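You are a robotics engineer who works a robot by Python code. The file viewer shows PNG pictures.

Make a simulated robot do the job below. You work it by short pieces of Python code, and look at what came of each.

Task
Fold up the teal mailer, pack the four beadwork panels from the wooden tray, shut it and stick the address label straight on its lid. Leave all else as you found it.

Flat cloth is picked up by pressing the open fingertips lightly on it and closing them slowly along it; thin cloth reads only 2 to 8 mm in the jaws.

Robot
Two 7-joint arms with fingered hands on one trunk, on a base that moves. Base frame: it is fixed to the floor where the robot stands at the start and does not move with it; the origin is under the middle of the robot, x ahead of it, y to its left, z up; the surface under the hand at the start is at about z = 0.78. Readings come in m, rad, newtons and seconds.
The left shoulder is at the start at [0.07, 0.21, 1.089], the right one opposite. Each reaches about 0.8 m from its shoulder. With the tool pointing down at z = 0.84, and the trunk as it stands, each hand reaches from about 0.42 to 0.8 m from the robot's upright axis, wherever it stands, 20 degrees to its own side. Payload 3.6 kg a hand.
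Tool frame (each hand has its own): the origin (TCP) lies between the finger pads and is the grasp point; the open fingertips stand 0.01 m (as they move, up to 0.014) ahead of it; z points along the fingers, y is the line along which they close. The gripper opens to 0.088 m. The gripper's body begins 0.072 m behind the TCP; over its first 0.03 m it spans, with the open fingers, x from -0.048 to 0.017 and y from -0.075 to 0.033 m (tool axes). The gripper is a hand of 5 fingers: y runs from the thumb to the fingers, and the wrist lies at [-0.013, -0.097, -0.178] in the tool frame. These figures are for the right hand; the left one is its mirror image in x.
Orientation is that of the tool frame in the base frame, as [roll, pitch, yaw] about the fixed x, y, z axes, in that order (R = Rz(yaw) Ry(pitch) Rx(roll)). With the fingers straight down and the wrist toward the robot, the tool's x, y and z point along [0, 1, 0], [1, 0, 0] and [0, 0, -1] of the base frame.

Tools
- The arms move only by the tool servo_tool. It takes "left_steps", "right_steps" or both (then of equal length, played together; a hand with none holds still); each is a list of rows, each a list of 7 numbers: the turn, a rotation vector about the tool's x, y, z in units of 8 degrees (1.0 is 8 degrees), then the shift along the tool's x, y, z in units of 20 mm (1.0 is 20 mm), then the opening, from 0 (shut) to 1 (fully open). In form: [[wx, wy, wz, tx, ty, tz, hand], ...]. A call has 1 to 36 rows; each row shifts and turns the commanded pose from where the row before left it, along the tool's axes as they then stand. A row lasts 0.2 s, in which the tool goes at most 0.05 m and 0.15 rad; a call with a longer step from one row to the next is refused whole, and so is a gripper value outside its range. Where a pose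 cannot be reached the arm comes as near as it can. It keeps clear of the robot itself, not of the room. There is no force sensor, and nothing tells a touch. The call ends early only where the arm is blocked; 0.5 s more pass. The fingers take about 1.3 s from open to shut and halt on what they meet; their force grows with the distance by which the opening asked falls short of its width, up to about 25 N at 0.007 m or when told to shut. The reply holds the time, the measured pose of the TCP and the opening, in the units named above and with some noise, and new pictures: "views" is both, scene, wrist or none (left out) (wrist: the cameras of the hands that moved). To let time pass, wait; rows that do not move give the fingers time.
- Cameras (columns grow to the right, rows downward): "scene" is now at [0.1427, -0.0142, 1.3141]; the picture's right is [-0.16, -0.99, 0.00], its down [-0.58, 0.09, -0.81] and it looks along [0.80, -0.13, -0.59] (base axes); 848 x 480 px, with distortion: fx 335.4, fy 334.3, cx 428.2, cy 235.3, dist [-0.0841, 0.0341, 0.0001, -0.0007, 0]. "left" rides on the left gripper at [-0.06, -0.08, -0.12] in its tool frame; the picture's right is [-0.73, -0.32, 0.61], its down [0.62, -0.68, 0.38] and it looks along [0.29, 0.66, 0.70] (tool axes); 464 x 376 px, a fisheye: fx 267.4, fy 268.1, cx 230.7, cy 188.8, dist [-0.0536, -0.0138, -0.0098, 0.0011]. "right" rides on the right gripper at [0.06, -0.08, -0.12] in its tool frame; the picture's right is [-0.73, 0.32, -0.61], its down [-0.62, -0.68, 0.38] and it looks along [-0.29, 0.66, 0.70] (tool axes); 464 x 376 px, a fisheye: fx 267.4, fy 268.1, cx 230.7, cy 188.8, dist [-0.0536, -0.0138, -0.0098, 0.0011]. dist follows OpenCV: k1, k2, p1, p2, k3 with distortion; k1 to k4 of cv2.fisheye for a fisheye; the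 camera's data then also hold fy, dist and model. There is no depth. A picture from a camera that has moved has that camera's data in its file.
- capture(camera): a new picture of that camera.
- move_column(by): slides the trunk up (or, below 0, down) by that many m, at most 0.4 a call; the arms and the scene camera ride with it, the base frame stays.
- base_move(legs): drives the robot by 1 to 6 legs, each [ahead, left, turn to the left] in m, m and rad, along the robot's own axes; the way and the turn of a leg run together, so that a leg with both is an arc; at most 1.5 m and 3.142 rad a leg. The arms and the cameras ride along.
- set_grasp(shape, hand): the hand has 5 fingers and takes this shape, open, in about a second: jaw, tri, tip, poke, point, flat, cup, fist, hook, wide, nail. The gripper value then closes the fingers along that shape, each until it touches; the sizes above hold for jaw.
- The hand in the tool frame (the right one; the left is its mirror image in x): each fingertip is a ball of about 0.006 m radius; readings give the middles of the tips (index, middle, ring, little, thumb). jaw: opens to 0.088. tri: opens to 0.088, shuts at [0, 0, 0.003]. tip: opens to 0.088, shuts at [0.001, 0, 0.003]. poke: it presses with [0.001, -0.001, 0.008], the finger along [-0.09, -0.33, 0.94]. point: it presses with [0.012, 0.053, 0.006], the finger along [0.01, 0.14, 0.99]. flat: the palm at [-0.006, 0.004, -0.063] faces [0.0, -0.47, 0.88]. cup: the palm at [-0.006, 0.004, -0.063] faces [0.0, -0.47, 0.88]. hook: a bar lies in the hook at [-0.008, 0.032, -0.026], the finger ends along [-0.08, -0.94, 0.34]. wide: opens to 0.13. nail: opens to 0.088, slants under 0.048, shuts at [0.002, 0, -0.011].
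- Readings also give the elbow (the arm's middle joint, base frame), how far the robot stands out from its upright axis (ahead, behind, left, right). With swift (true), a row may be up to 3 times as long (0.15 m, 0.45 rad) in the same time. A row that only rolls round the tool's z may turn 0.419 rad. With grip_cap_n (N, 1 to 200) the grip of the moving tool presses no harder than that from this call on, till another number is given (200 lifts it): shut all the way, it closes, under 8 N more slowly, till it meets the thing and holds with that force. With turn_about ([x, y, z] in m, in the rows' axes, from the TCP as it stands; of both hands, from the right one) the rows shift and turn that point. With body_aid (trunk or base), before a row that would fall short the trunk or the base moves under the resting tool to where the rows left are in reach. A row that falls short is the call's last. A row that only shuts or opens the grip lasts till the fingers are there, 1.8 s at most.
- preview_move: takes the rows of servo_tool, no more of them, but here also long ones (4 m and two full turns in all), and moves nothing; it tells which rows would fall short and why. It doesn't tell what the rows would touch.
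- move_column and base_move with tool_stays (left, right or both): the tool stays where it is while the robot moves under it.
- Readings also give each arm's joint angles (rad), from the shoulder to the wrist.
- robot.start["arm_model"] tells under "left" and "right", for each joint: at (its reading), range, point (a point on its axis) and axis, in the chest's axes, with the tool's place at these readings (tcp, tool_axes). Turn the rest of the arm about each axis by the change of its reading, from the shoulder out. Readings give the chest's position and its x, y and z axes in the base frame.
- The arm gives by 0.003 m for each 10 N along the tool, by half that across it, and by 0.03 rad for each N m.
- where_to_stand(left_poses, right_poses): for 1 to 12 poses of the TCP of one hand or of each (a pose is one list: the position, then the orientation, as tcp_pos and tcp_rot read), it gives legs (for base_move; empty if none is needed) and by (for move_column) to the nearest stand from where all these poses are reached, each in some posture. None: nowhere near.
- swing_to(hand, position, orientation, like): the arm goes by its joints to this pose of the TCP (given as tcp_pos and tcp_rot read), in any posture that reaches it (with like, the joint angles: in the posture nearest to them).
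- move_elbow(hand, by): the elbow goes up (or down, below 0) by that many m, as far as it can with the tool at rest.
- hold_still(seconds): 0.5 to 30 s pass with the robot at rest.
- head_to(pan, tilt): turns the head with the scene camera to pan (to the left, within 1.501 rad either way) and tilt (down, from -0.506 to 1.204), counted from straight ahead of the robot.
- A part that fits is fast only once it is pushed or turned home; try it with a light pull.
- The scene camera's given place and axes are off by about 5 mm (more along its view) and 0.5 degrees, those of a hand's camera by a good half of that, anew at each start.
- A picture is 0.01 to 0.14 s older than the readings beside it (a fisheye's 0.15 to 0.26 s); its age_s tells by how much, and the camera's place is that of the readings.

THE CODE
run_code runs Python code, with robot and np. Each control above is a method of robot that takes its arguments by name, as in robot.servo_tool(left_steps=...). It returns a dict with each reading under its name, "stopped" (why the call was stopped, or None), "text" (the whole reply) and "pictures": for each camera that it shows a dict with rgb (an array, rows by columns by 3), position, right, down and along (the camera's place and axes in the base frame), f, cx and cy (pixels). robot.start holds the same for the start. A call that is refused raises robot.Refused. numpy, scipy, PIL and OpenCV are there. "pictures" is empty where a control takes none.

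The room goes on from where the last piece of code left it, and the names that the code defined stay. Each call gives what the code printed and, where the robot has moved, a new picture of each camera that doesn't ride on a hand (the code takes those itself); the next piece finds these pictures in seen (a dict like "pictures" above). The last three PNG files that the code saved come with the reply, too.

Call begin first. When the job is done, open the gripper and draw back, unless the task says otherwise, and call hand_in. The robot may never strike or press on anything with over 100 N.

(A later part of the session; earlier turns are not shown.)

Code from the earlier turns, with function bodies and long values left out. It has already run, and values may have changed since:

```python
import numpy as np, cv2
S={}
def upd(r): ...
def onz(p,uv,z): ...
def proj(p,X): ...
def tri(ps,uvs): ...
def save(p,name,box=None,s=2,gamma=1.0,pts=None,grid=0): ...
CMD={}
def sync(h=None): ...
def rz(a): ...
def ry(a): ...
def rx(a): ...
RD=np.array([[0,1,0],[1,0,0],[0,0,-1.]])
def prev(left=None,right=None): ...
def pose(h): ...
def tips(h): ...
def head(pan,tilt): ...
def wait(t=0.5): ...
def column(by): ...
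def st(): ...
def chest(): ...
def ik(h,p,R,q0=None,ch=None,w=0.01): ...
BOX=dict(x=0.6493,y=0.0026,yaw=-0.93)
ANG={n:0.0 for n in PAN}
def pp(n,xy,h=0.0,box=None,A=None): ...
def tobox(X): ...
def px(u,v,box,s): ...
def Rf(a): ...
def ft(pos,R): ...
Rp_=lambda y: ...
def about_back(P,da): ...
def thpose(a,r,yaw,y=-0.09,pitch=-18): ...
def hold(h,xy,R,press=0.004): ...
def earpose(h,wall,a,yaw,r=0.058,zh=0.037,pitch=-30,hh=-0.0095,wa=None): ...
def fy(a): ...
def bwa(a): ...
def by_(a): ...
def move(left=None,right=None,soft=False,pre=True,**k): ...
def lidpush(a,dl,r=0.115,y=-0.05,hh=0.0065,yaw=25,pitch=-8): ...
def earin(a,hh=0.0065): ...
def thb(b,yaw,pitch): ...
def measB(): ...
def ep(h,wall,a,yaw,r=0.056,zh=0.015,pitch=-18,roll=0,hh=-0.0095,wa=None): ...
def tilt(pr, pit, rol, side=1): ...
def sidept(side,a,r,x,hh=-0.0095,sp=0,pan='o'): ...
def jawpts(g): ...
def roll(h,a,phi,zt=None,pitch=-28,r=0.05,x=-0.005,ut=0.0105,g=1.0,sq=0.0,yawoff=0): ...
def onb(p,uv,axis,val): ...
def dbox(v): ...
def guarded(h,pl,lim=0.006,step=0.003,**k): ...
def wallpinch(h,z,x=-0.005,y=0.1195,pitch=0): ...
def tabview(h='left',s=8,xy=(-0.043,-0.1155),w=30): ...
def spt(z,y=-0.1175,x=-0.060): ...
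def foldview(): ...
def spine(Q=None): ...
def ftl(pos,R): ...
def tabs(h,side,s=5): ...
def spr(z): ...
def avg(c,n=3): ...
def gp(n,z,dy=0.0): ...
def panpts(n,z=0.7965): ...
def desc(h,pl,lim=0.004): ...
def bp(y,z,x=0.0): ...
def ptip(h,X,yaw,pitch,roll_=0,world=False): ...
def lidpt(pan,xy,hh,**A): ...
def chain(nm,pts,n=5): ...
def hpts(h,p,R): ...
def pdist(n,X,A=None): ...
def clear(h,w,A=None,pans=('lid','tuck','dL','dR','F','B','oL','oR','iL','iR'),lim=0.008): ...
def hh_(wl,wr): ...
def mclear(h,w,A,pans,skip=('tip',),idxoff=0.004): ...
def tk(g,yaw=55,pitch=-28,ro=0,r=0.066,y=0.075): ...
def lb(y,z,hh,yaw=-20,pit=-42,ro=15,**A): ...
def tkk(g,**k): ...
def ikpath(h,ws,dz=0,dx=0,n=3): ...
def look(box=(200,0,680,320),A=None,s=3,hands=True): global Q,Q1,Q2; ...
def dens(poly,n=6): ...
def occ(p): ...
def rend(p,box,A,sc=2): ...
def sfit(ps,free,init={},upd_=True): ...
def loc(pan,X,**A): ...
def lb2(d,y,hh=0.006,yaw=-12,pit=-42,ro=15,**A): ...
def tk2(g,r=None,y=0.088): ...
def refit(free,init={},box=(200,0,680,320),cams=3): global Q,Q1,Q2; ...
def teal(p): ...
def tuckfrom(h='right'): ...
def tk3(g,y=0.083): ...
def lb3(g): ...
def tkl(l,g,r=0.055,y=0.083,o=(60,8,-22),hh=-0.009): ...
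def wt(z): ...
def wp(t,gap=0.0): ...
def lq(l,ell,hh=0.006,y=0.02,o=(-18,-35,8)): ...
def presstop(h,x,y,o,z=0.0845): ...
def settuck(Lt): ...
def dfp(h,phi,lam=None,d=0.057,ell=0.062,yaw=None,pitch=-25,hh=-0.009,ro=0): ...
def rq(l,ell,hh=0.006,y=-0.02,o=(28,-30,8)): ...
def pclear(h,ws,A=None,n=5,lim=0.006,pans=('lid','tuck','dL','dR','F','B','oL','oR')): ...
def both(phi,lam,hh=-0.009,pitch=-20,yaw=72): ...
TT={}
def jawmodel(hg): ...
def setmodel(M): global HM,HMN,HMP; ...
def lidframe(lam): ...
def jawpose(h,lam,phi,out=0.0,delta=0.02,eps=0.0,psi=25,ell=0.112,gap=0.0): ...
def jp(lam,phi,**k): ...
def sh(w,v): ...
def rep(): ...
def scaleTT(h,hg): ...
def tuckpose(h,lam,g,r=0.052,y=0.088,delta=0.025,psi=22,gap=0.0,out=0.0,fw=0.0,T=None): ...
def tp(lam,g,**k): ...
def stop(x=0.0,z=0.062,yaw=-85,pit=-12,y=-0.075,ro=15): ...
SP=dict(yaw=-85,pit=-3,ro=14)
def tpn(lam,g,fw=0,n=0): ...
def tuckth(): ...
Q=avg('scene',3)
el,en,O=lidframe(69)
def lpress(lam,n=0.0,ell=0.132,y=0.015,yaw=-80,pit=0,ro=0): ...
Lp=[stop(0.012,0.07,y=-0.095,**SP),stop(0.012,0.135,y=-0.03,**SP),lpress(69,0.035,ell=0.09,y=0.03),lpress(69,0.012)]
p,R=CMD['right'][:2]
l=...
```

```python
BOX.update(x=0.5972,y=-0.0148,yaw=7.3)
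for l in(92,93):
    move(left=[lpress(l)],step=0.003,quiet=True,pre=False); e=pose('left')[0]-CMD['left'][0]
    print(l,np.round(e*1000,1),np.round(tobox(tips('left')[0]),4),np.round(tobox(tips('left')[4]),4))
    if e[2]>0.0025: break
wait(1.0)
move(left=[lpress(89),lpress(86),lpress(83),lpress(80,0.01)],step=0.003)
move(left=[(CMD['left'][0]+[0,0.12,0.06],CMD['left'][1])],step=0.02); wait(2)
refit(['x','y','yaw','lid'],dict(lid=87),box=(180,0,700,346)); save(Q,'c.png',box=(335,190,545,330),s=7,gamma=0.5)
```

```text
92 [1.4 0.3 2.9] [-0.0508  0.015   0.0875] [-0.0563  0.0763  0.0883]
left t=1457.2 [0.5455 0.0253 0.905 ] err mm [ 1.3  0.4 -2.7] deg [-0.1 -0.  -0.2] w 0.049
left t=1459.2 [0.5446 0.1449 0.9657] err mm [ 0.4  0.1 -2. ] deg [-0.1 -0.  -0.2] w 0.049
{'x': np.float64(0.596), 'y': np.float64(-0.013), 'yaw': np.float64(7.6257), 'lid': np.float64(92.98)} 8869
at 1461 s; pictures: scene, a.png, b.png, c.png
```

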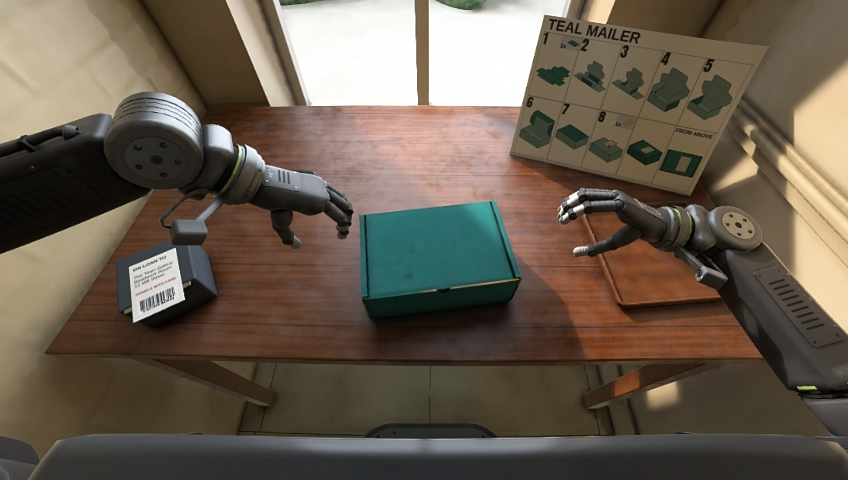

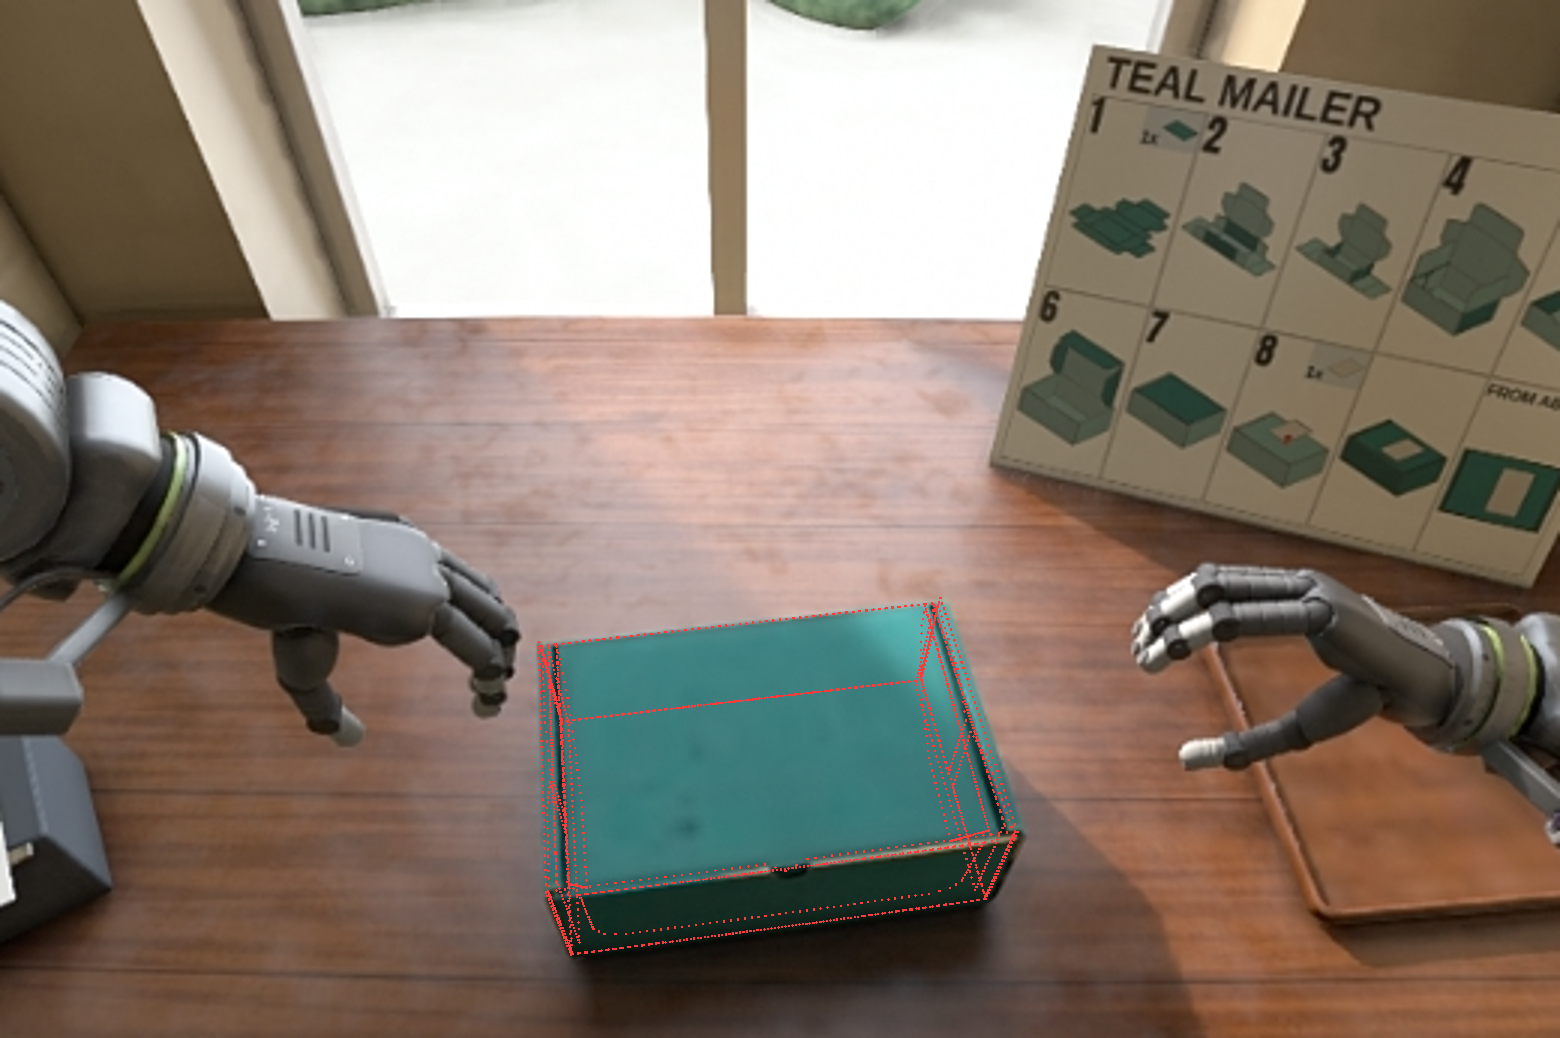

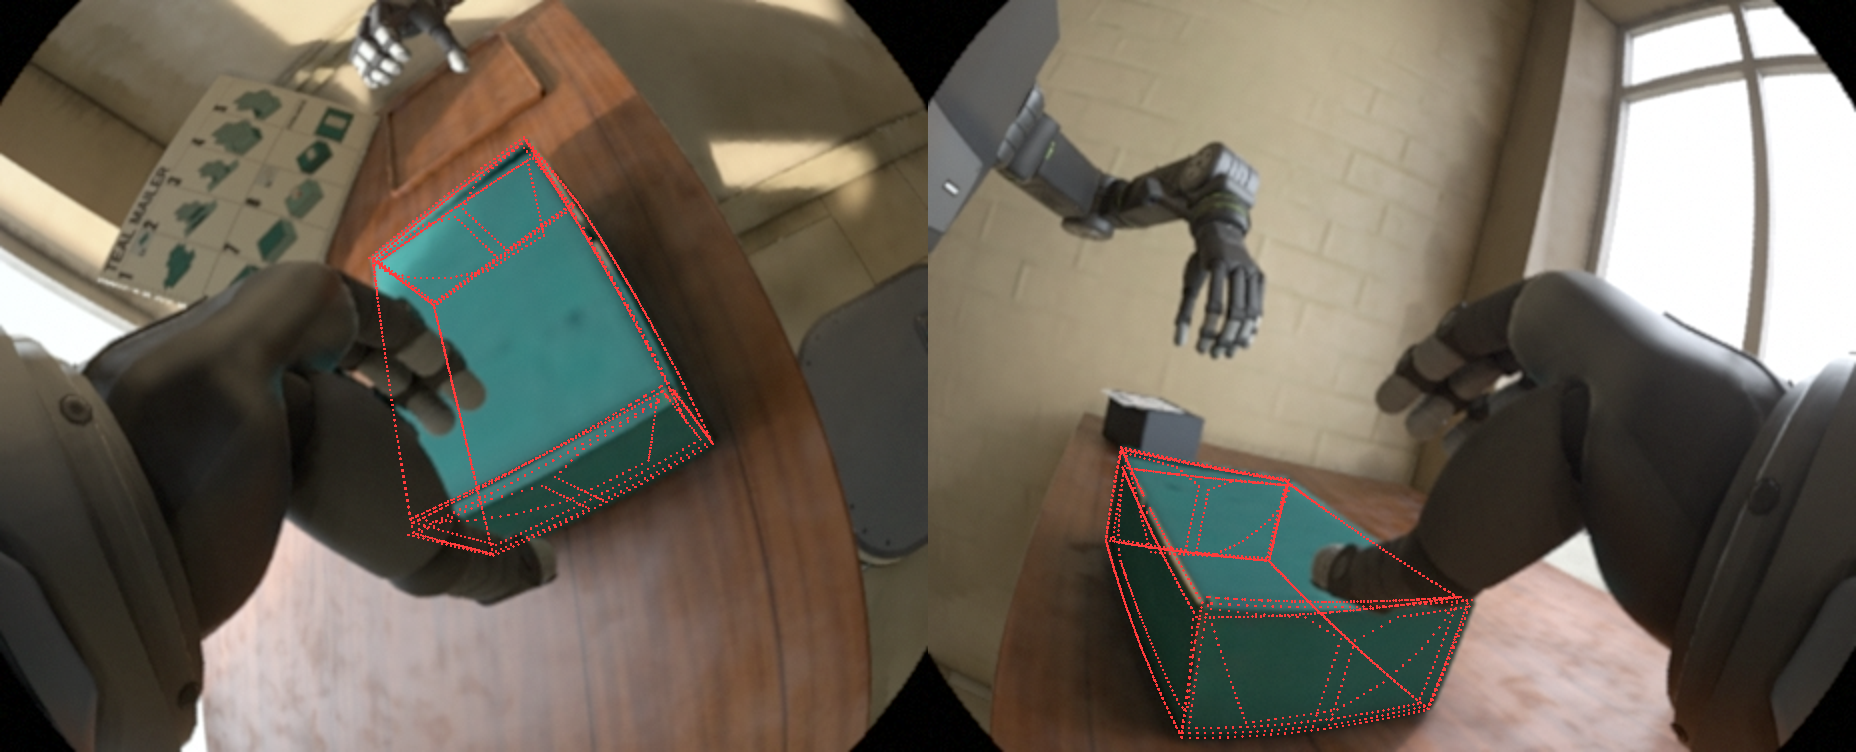

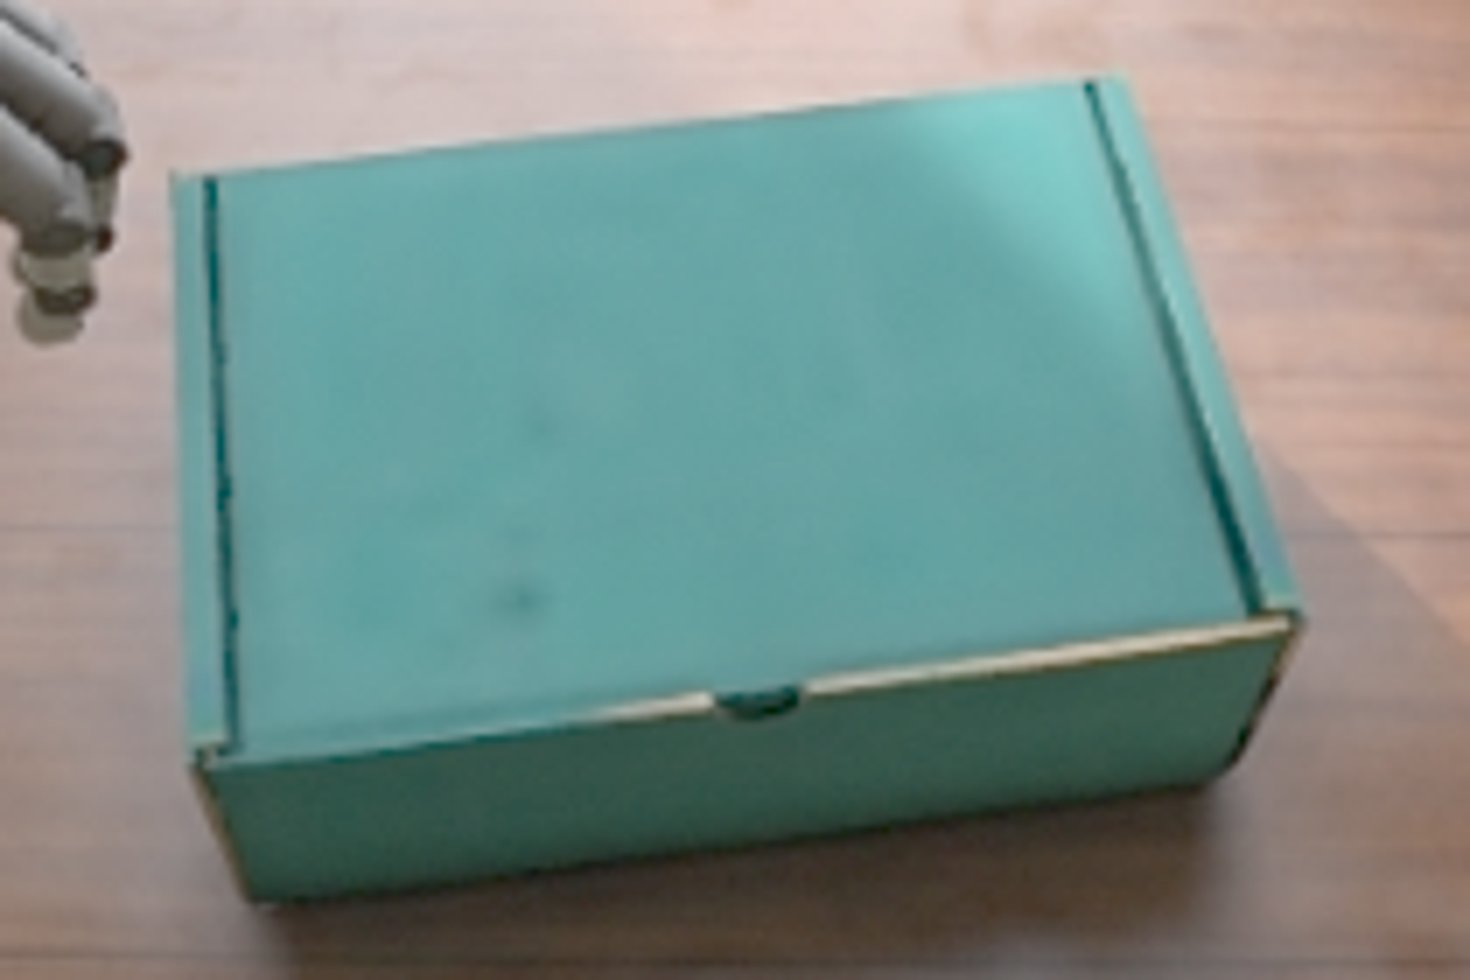

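```python
BOX.update(x=0.5968,y=-0.0143,yaw=7.4); ANG.update(lid=90,tuck=90,dL=90,dR=90)
move(right=[(np.array([0.57,-0.30,0.98]),rz(75)@ry(-15)@RD)],step=0.02)
head(-0.55,0.6); Qc=avg('scene',4); 
u=proj(Qc,[[0.87,-0.42,0.86]])[0]; print(u)
save(Qc,'a.png',box=(int(u[0])-130,int(u[1])-110,int(u[0])+150,int(u[1])+70),s=5,gamma=0.7)
head(0.85,0.8); Ql=avg('scene',4); u=proj(Ql,[[0.53,0.45,0.85]])[0]; print(u)
bl=(int(u[0])-90,int(u[1])-65,int(u[0])+90,int(u[1])+75); print(bl); save(Ql,'b.png',box=bl,s=8,gamma=0.7)
```

```text
right t=1463.2 [ 0.5717 -0.3006  0.9798] err mm [ 1.7 -0.6 -0.2] deg [-0.3 -0.1 -0.2] w 0.0481
[432.9062 241.1763]
[396.1423 235.1524]
(306, 170, 486, 310)
at 1466 s; pictures: scene, a.png, b.png
```

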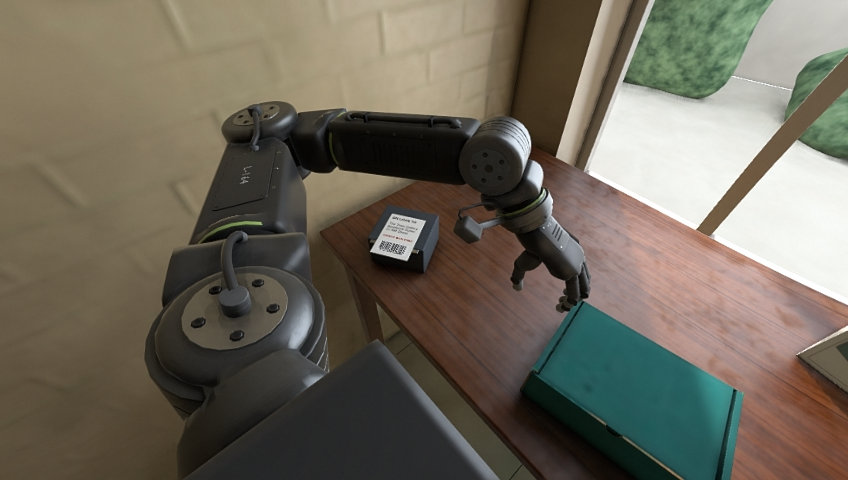

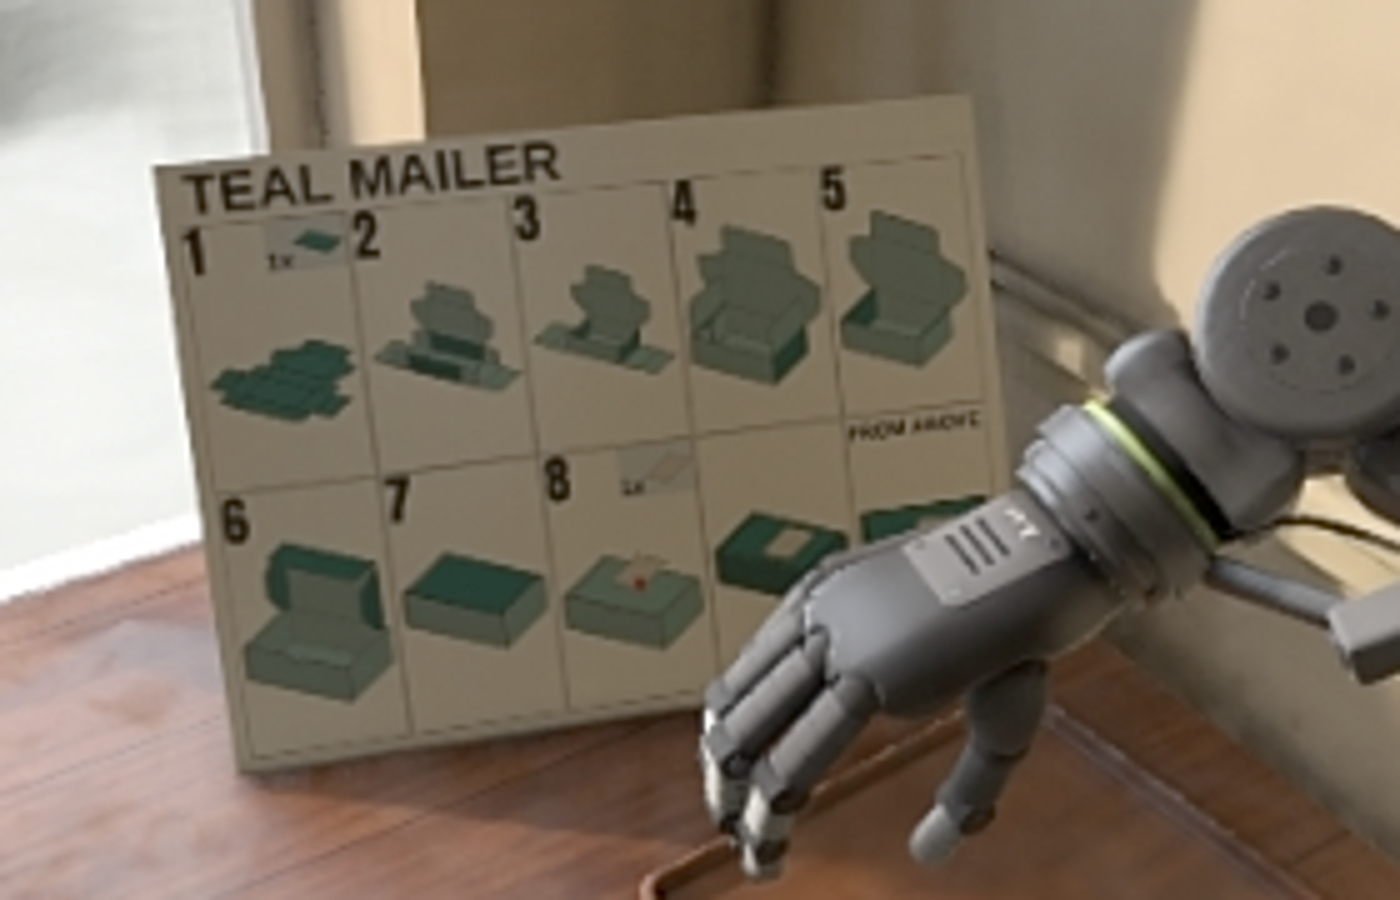

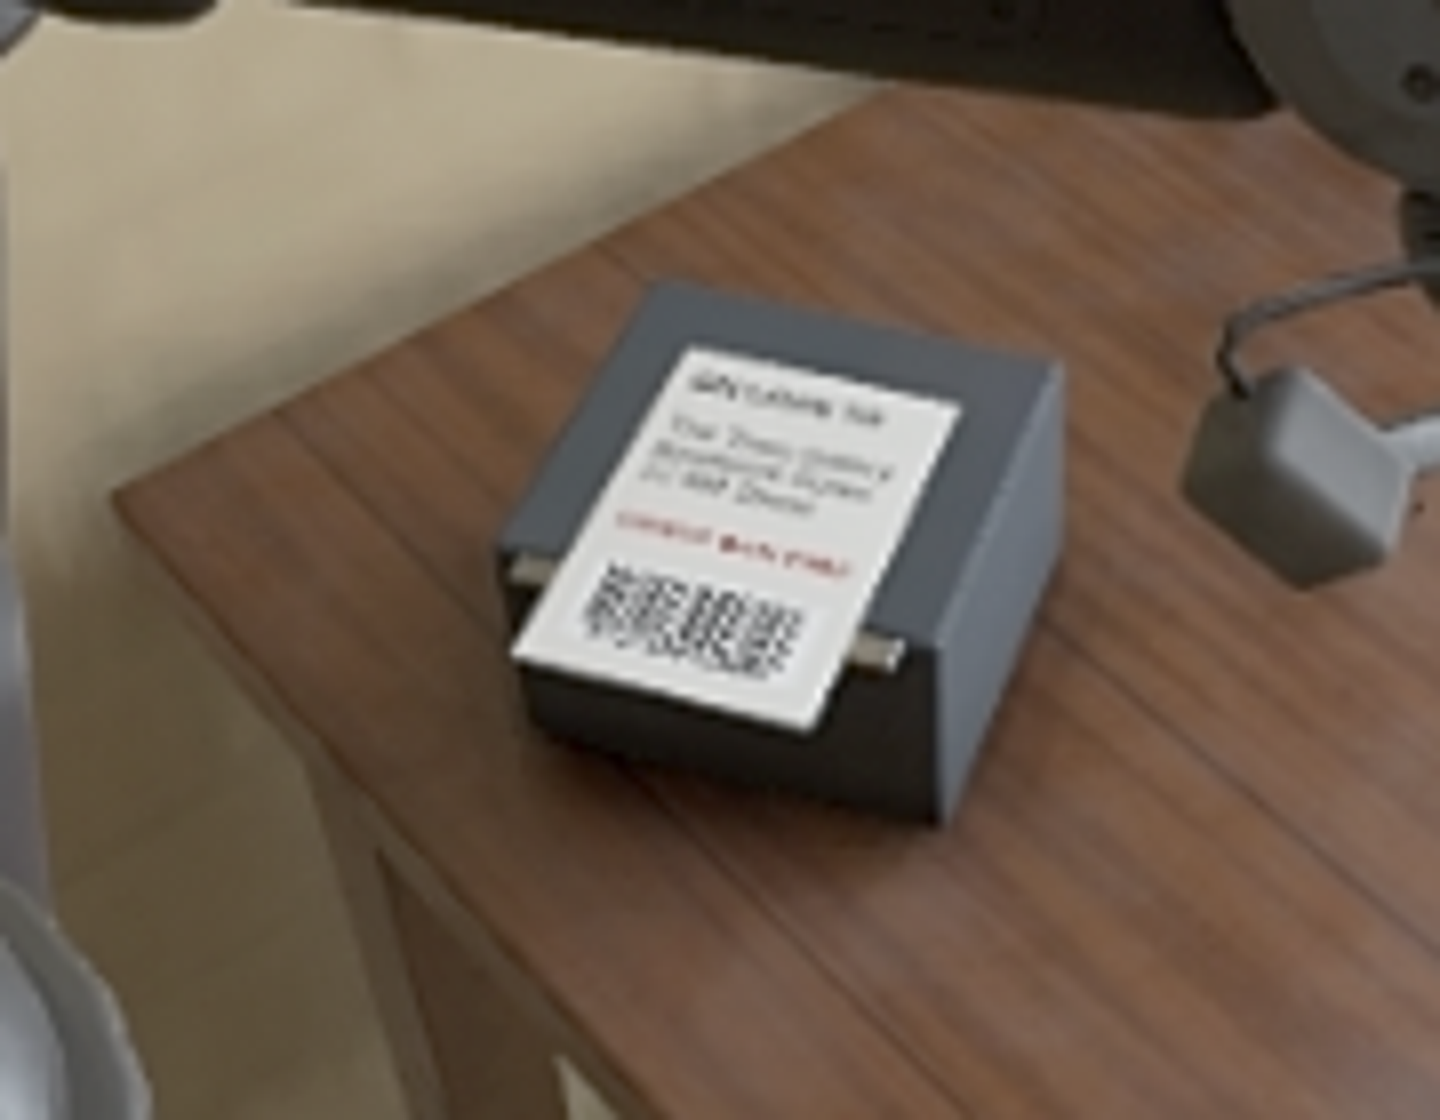

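```python
C=[px(*uv,bl,8) for uv in[(686,345),(963,405),(811,730),(512,655)]]
LC=onz(Ql,C,0.853) ; print(np.round(LC,4))
def lstat(LC):
    ax=(LC[0]+LC[1]-LC[2]-LC[3])/2; wd=(LC[0]+LC[3]-LC[1]-LC[2])/2
    print('centre',np.round(LC.mean(0),4),'len',round(np.linalg.norm(ax),4),'wid',round(np.linalg.norm(wd),4),'head',round(np.degrees(np.arctan2(ax[1],ax[0])),2),round(np.degrees(np.arctan2(wd[1],wd[0]))-90,2))
lstat(LC)
def pin(P,hd,th): return (np.array(P,float),rz(hd)@ry(-(90-th))@RD)
c=chest()
for dx,dz in[(-0.18,0),(-0.18,-0.08),(-0.24,-0.08)]:
    ch=(c[0]+[dx,0,dz],c[1]); print(dx,dz)
    for P,hd in[((0.492,0.425,0.853),30),((0.52,0.2,0.95),18),((0.548,-0.02,0.89),7.4)]:
        q,e=ik('left',*pin(P,hd,24),q0=np.array([0.6,0.9,-0.8,2.0,0,-0.7,1.4]),ch=ch); print('  ',np.round(q,2),round(e,3))
    q,e=ik('right',np.array([0.63,-0.03,0.87]),rz(65)@ry(-10)@RD,ch=ch); print('   R',np.round(q,2),round(e,3))
```

```text
[[0.562  0.5081 0.853 ]
 [0.6022 0.4405 0.853 ]
 [0.5024 0.3812 0.853 ]
 [0.4631 0.4476 0.853 ]]
centre [0.5324 0.4444 0.853 ] len 0.116 wid 0.0779 head 31.1 30.69
-0.18 0
   [ 0.19  1.15 -0.92  1.84 -1.04 -1.37  2.14] 0.0
   [ 0.37  0.74 -0.9   2.15 -1.02 -1.34  1.46] 0.0
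   [ 0.59  0.2  -1.25  1.63 -1.17 -1.36  1.55] 0.0
   R [ 1.02  0.23 -0.76  1.04  1.27 -1.13 -0.71] 0.0
-0.18 -0.08
   [ 0.25  1.33 -0.87  2.07 -0.86 -1.39  2.03] 0.0
   [ 0.5   0.74 -0.82  2.31 -0.81 -1.4   1.24] 0.0
   [ 0.65  0.2  -1.16  1.82 -1.05 -1.37  1.31] 0.0
   R [ 1.14  0.25 -0.75  1.11  1.29 -1.24 -0.59] 0.0
-0.24 -0.08
   [ 0.32  1.14 -0.76  1.88 -0.87 -1.21  1.91] 0.0
   [ 0.62  0.68 -0.83  2.09 -0.76 -1.3   1.29] 0.0
   [ 0.76  0.17 -1.15  1.61 -0.98 -1.28  1.42] 0.0
   R [ 1.4   0.01 -0.76  0.38  1.42 -1.18 -0.99] 0.001
at 1466 s; pictures: none, as the robot has not moved
```

```python
am=robot.start['arm_model']['left']; 
try: print([j['range'] for j in am['joints']])
except Exception as ex: print(am.keys() if hasattr(am,'keys') else am)
for dx,dz in[(-0.18,-0.05),(-0.18,-0.12),(-0.22,-0.10)]:
    ch=(c[0]+[dx,0,dz],c[1]); print(dx,dz)
    for P,hd in[((0.492,0.425,0.853),30),((0.52,0.2,0.93),18),((0.548,-0.02,0.89),7.4)]:
        for q0 in([-0.3,0.5,-0.2,1.9,0,-0.7,0.8],[0.1,0.8,-0.5,2.0,-0.3,-0.9,1.3]):
            q,e=ik('left',*pin(P,hd,27),q0=np.array(q0),ch=ch); print('  ',np.round(q,2),round(e,3),end='')
        print()
    q,e=ik('right',np.array([0.62,-0.03,0.87]),rz(55)@ry(-20)@RD,ch=ch); print('   R',np.round(q,2),round(e,3))
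```

```text
dict_keys(['at', 'range', 'point', 'axis', 'slides', 'tcp', 'tool_axes'])
-0.18 -0.05
   [-0.12  0.04  0.42  2.02 -0.59 -0.23  0.64] 0.0   [-0.23  0.95 -0.2   2.02 -1.   -1.05  1.79] 0.0
   [ 0.01  0.13 -0.26  2.24 -0.94 -0.77  0.81] 0.0   [ 0.22  0.56 -0.6   2.24 -0.93 -1.18  1.17] 0.0
   [ 0.26 -0.05 -0.76  1.78 -1.32 -0.94  1.16] 0.0   [ 0.43  0.1  -0.97  1.78 -1.18 -1.17  1.25] 0.0
   R [ 0.89  0.31 -0.64  1.38  1.11 -1.04 -0.42] 0.0
-0.18 -0.12
   [-0.13  0.33  0.3   2.19 -0.58 -0.58  0.82] 0.0   [-0.25  0.86  0.05  2.19 -0.78 -0.95  1.45] 0.0
   [ 0.19  0.17 -0.29  2.35 -0.74 -1.    0.61] 0.0   [ 0.39  0.56 -0.58  2.35 -0.73 -1.31  0.97] 0.0
   [ 0.3  -0.16 -0.69  1.91 -1.18 -0.94  0.87] 0.0   [ 0.52  0.06 -0.92  1.91 -1.04 -1.23  1.04] 0.0
   R [ 1.02  0.32 -0.64  1.41  1.14 -1.15 -0.32] 0.0
-0.22 -0.1
   [-0.02  0.29  0.25  2.02 -0.67 -0.5   0.86] 0.0   [-0.05  0.92 -0.17  2.02 -0.83 -0.98  1.57] 0.0
   [ 0.24  0.16 -0.28  2.18 -0.78 -0.9   0.7 ] 0.0   [ 0.42  0.54 -0.59  2.18 -0.75 -1.21  1.05] 0.0
   [ 0.39 -0.13 -0.67  1.74 -1.19 -0.91  1.01] 0.0   [ 0.57  0.06 -0.9   1.74 -1.04 -1.16  1.16] 0.0
   R [ 1.09  0.25 -0.68  1.15  1.21 -1.06 -0.48] 0.0
at 1466 s; pictures: none, as the robot has not moved
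```

```python
r=robot.base_move(legs=[[-0.20,0,0]]); print(r['stopped']); upd(r); sync()
column(-0.08); sync(); head(0.35,0.7); st(); print(chest()[0])
move(right=[(np.array([0.50,-0.27,0.97]),rz(55)@ry(-15)@RD)],step=0.025)
def ldir(hd): return np.array([np.cos(np.radians(hd)),np.sin(np.radians(hd)),0])
HD=30.9; NE=(LC[2]+LC[3])/2; P0=NE+ldir(HD)*0.012
w1=(np.array([0.42,0.22,0.95]),rz(-25)@ry(-30)@RD); w2=(np.array([0.43,0.32,0.93]),rz(10)@ry(-52)@RD); w3=pin(P0-ldir(HD)*0.06+[0,0,0.025],HD,27)
ikpath('left',[w1,w2,w3,pin(P0,HD,27)],n=4); prev(left=[w1,w2,w3,pin(P0,HD,27)]);
```

```text
None
None [-0.0118, -0.0733, 1.0524]
left [0.3419 0.1462 0.8855] q [1.337, 1.236, -1.267, 2.327, 1.698, -1.045, -0.213] elb [0.1652 0.4867 1.0301] w 0.049
right [ 0.3696 -0.2986  0.9005] q [0.131, 1.365, 0.002, 1.957, 2.161, -1.225, -0.99] elb [ 0.0654 -0.5122  0.993 ] w 0.0481
[-0.0341 -0.0026  1.0525]
right t=1473.1 [ 0.4986 -0.2714  0.9696] err mm [-1.4 -1.4 -0.4] deg [-0.3  0.  -0.1] w 0.0481
left [ 1.31  1.59 -1.29  2.47  0.79 -0.61  0.89] 0.0001 max j6 -0.61
left [ 1.68  1.62 -2.11  2.5  -0.47 -1.11  1.84] 0.1017 max j6 -0.62
left [-0.12  1.23 -0.43  2.29 -0.83 -1.4   1.76] 0.0 max j6 -1.29
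left [ 0.02  1.12 -0.47  2.03 -0.85 -1.21  1.8 ] 0.0 max j6 -1.21
left hand would fall short: row 2, 3 (row 2: joint 4 at its end (1 is at the shoulder); short by 0.081 m and 0.576 rad; another posture of the arm reaches the last pose; with body_aid the robot looks for a place from which the rows are in reach)
left fingertips at the last pose, as now bent (base frame): [[0.631, 0.183, 0.877], [0.628, 0.196, 0.877], [0.622, 0.209, 0.88], [0.611, 0.22, 0.885], [0.603, 0.181, 0.823]]
at 1473 s; pictures: scene
```

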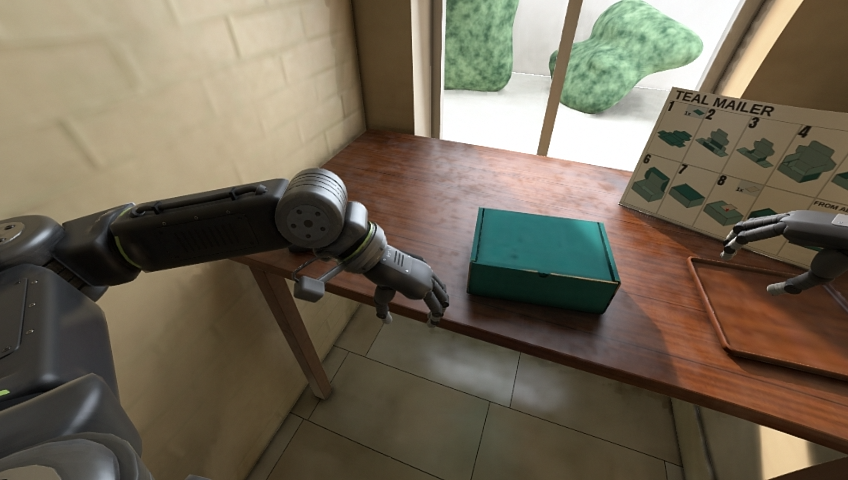

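```python
w0=(np.array([0.48,0.18,0.95]),rz(-55)@ry(-10)@RD); w1=(np.array([0.53,0.19,0.96]),rz(-22)@ry(-30)@RD); w2=(np.array([0.55,0.2,0.95]),rz(0)@ry(-55)@RD)
ikpath('left',[w0,w1,w2],n=4)
move(left=[w0,w1,w2],step=0.025,rstep=0.1); st()
r=robot.move_elbow(hand='left',by=-0.12); upd(r); sync(); st()
```

```text
left [ 1.43  1.12 -1.22  1.9   1.74 -1.   -0.21] 0.0 max j6 -1.0
left [ 1.24  1.17 -1.14  2.12  0.79 -0.78  0.8 ] 0.0001 max j6 -0.75
left [ 0.86  1.02 -1.03  2.2  -0.3  -1.07  1.44] 0.0 max j6 -0.81
left t=1477.6 [0.5491 0.1992 0.9492] err mm [-0.9 -0.8 -0.8] deg [-0.1 -0.   0. ] w 0.049
left [0.5491 0.1992 0.9492] q [0.949, 1.051, -1.121, 2.218, -0.291, -1.093, 1.487] elb [0.1885 0.4586 0.9545] w 0.049
right [ 0.4993 -0.2722  0.9699] q [1.066, 1.087, -0.656, 1.695, 1.799, -1.237, -0.485] elb [ 0.1805 -0.4748  0.9911] w 0.0481
left [0.5515 0.2004 0.9482] q [0.398, 0.672, -0.41, 2.21, -0.22, -0.942, 0.887] elb [0.1556 0.3891 0.8359] w 0.049
right [ 0.4992 -0.2722  0.9699] q [1.056, 1.091, -0.656, 1.698, 1.799, -1.227, -0.49] elb [ 0.1775 -0.4794  0.9918] w 0.0481
at 1479 s; pictures: scene
```

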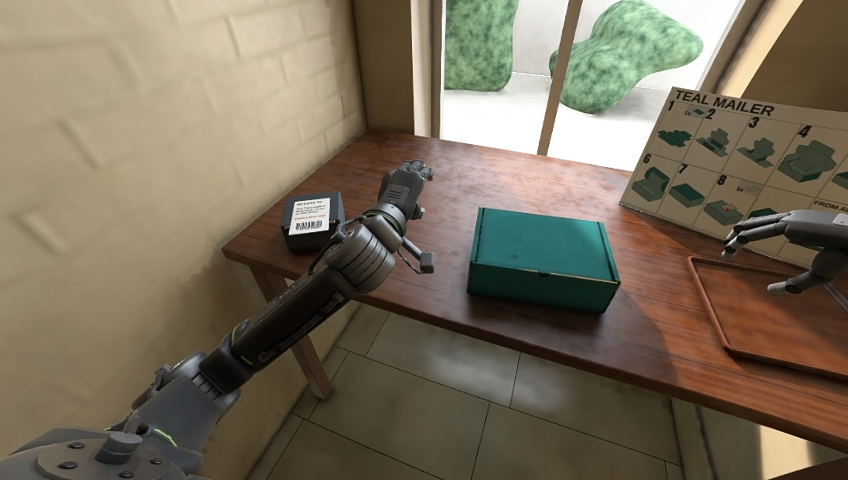

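```python
TH_=27
wa=pin([0.50,0.29,0.93],18,30); wb=pin(P0-ldir(HD)*0.05+[0,0,0.035],HD,TH_); wc=pin(P0-ldir(HD)*0.05+[0,0,0.0],HD,TH_)
ikpath('left',[wa,wb,wc,pin(P0,HD,TH_)],n=3)
move(left=[wa,wb],step=0.02); st()
head(0.7,0.62)
Ql=avg('scene',4); Q1=avg('left',4); u=proj(Ql,[[0.52,0.44,0.85]])[0]
bl=(int(u[0])-80,int(u[1])-50,int(u[0])+80,int(u[1])+70); print(bl); save(Ql,'a.png',box=bl,s=9,gamma=0.7,pts=LC); save(Q1,'b.png',s=3,gamma=0.7,pts=LC)
```

```text
left [ 0.09  0.66 -0.22  2.31 -0.59 -1.02  1.03] 0.0 max j6 -0.97
left [-0.26  0.64  0.06  2.28 -0.85 -0.91  1.28] 0.0 max j6 -0.91
left [-0.29  0.59  0.04  2.2  -0.99 -0.85  1.39] 0.0 max j6 -0.85
left [-0.14  0.62  0.02  2.03 -0.94 -0.79  1.4 ] 0.0 max j6 -0.79
left t=1482.1 [0.4487 0.3965 0.8888] err mm [-1.5  1.6  0.8] deg [-0.  -0.5 -0.1] w 0.049
left [0.4487 0.3965 0.8888] q [-0.276, 0.654, 0.068, 2.286, -0.857, -0.918, 1.295] elb [0.0005 0.3963 0.8084] w 0.049
right [ 0.499  -0.2721  0.9699] q [1.059, 1.087, -0.658, 1.695, 1.798, -1.23, -0.49] elb [ 0.1793 -0.4751  0.9924] w 0.0481
(340, 185, 500, 305)
at 1483 s; pictures: scene, a.png, b.png
```

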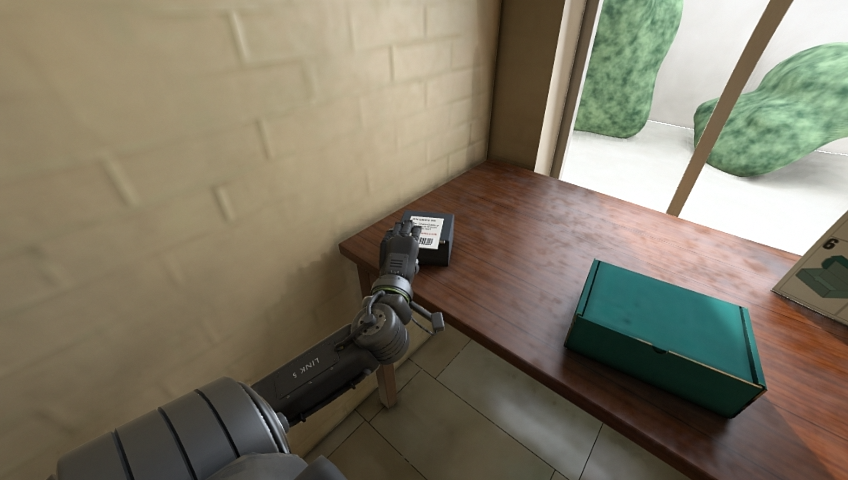

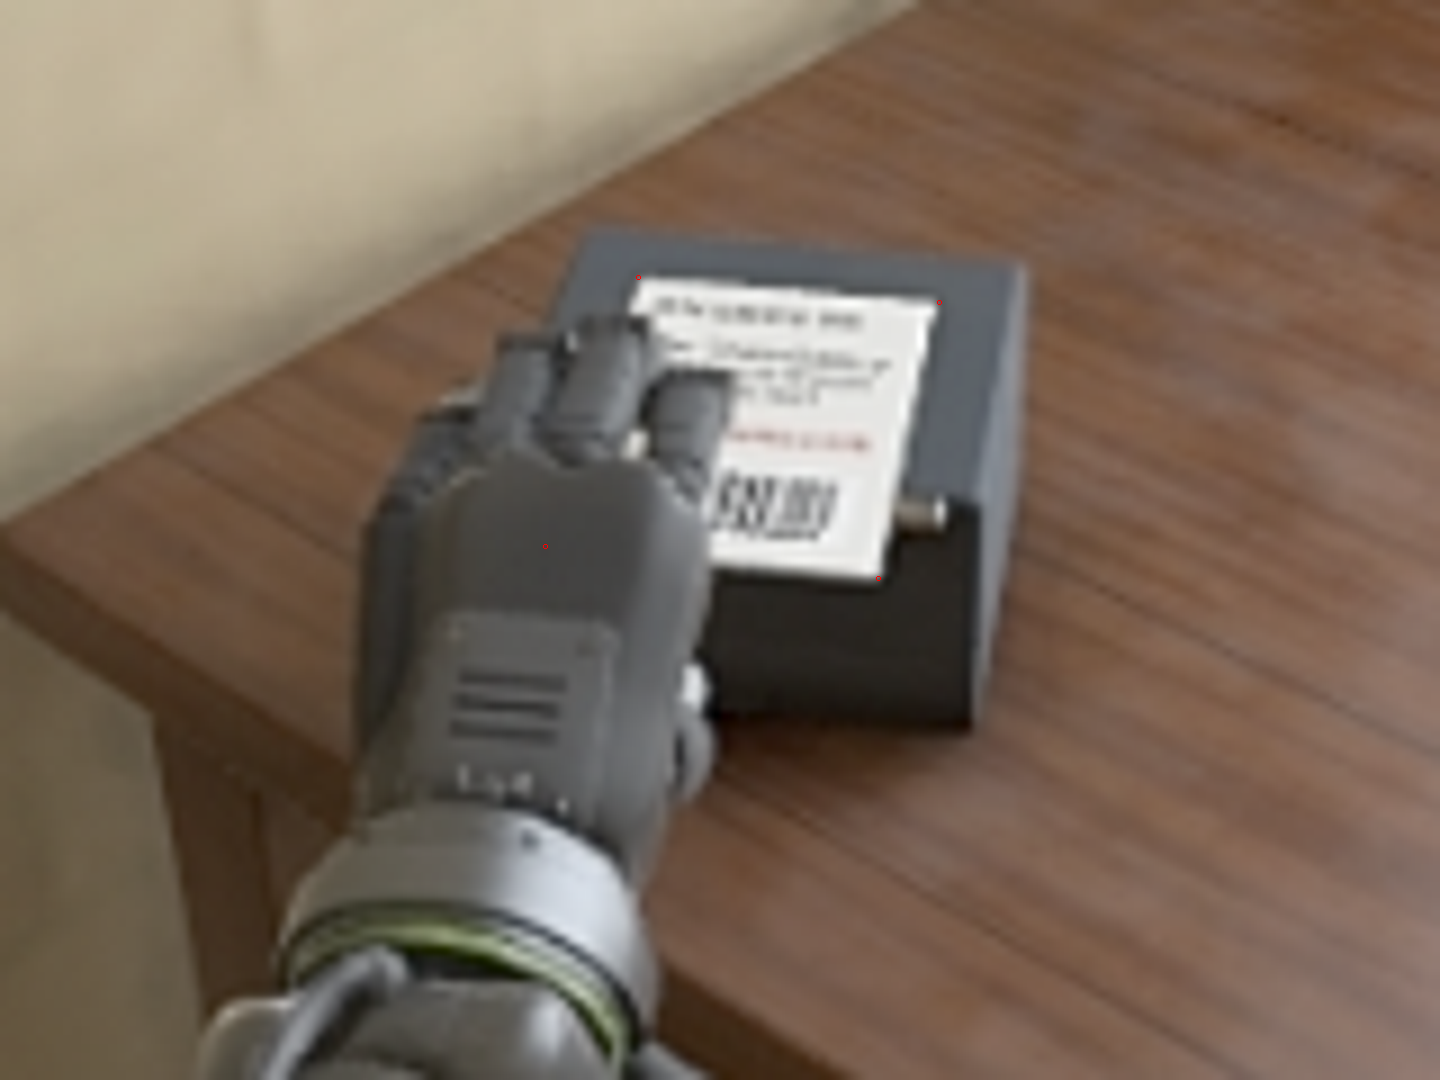

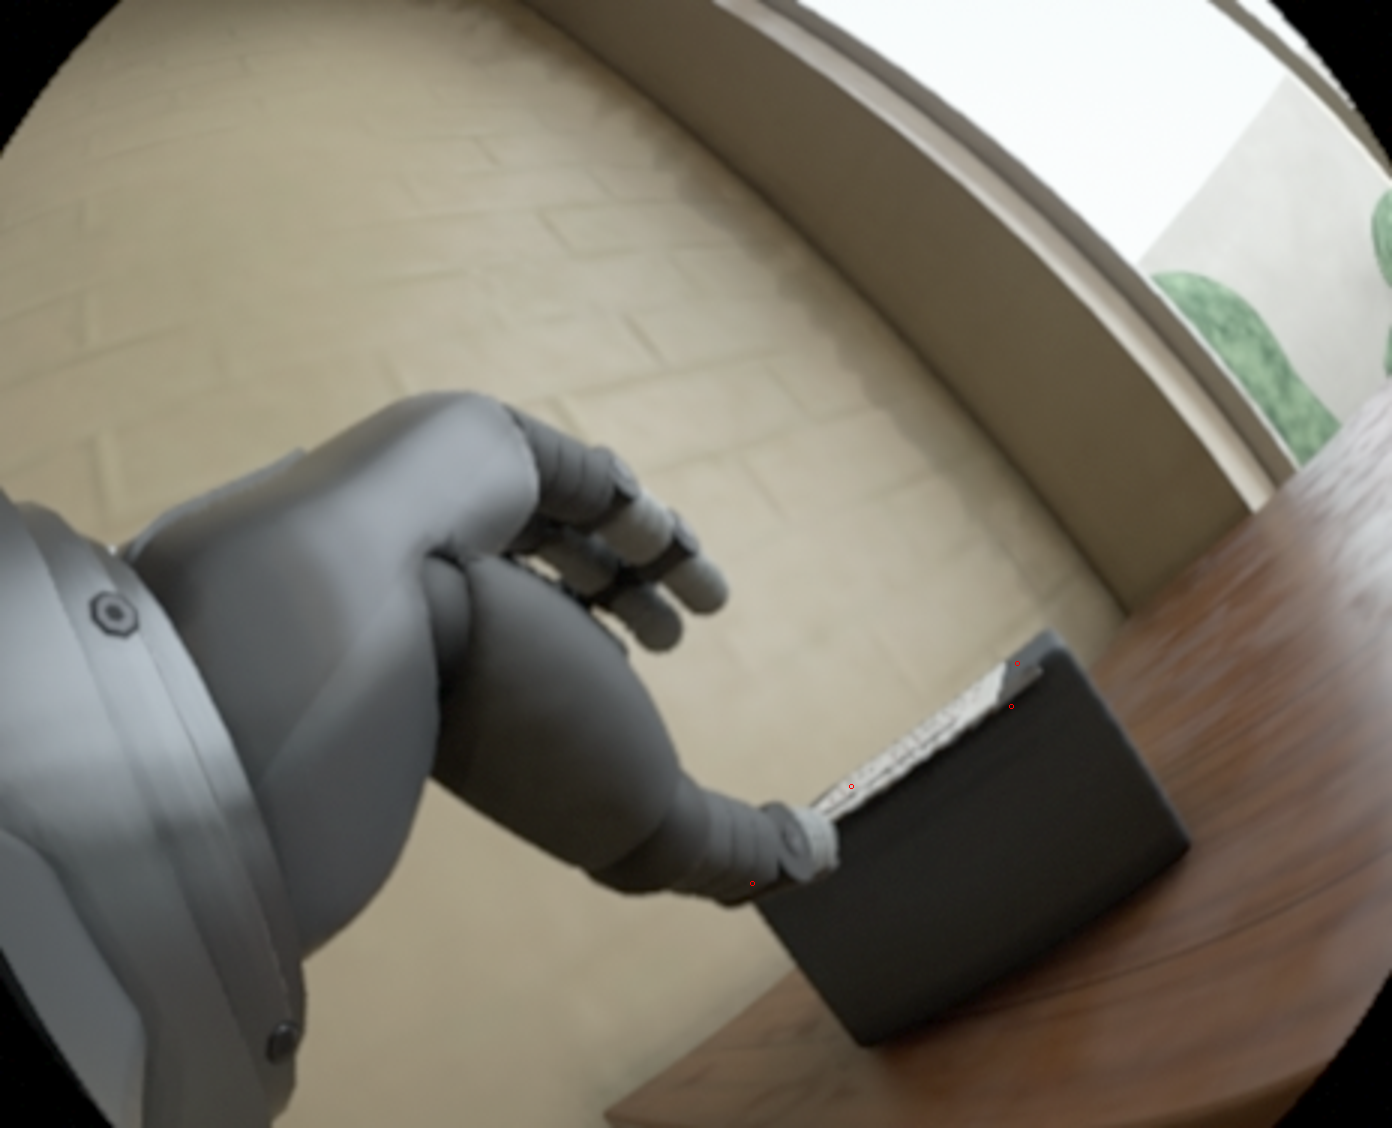

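```python
for us,ul in[((939,303),(1006,663)),((879,580),(999,701))]:
    print(tri([Ql,Q1],[px(*us,bl,9),px(*ul,(0,0),3)]))
save(Q1,'b.png',box=(250,195,400,330),s=9,gamma=0.6,pts=LC)
move(left=[wc],step=0.01)
Q1b=avg('left',4); save(Q1b,'a.png',box=(180,120,400,330),s=6,gamma=0.6,pts=LC)
```

```text
(array([0.5974, 0.439 , 0.856 ]), [0.0016431573535256232, 0.0016431573535255917])
(array([0.4985, 0.3791, 0.8562]), [0.0008923335653500805, 0.0008923335653501274])
left t=1484.6 [0.4487 0.3952 0.8531] err mm [-1.4  0.3  0.1] deg [ 0.  -0.4  0.1] w 0.049
at 1485 s; pictures: scene, b.png, a.png
```

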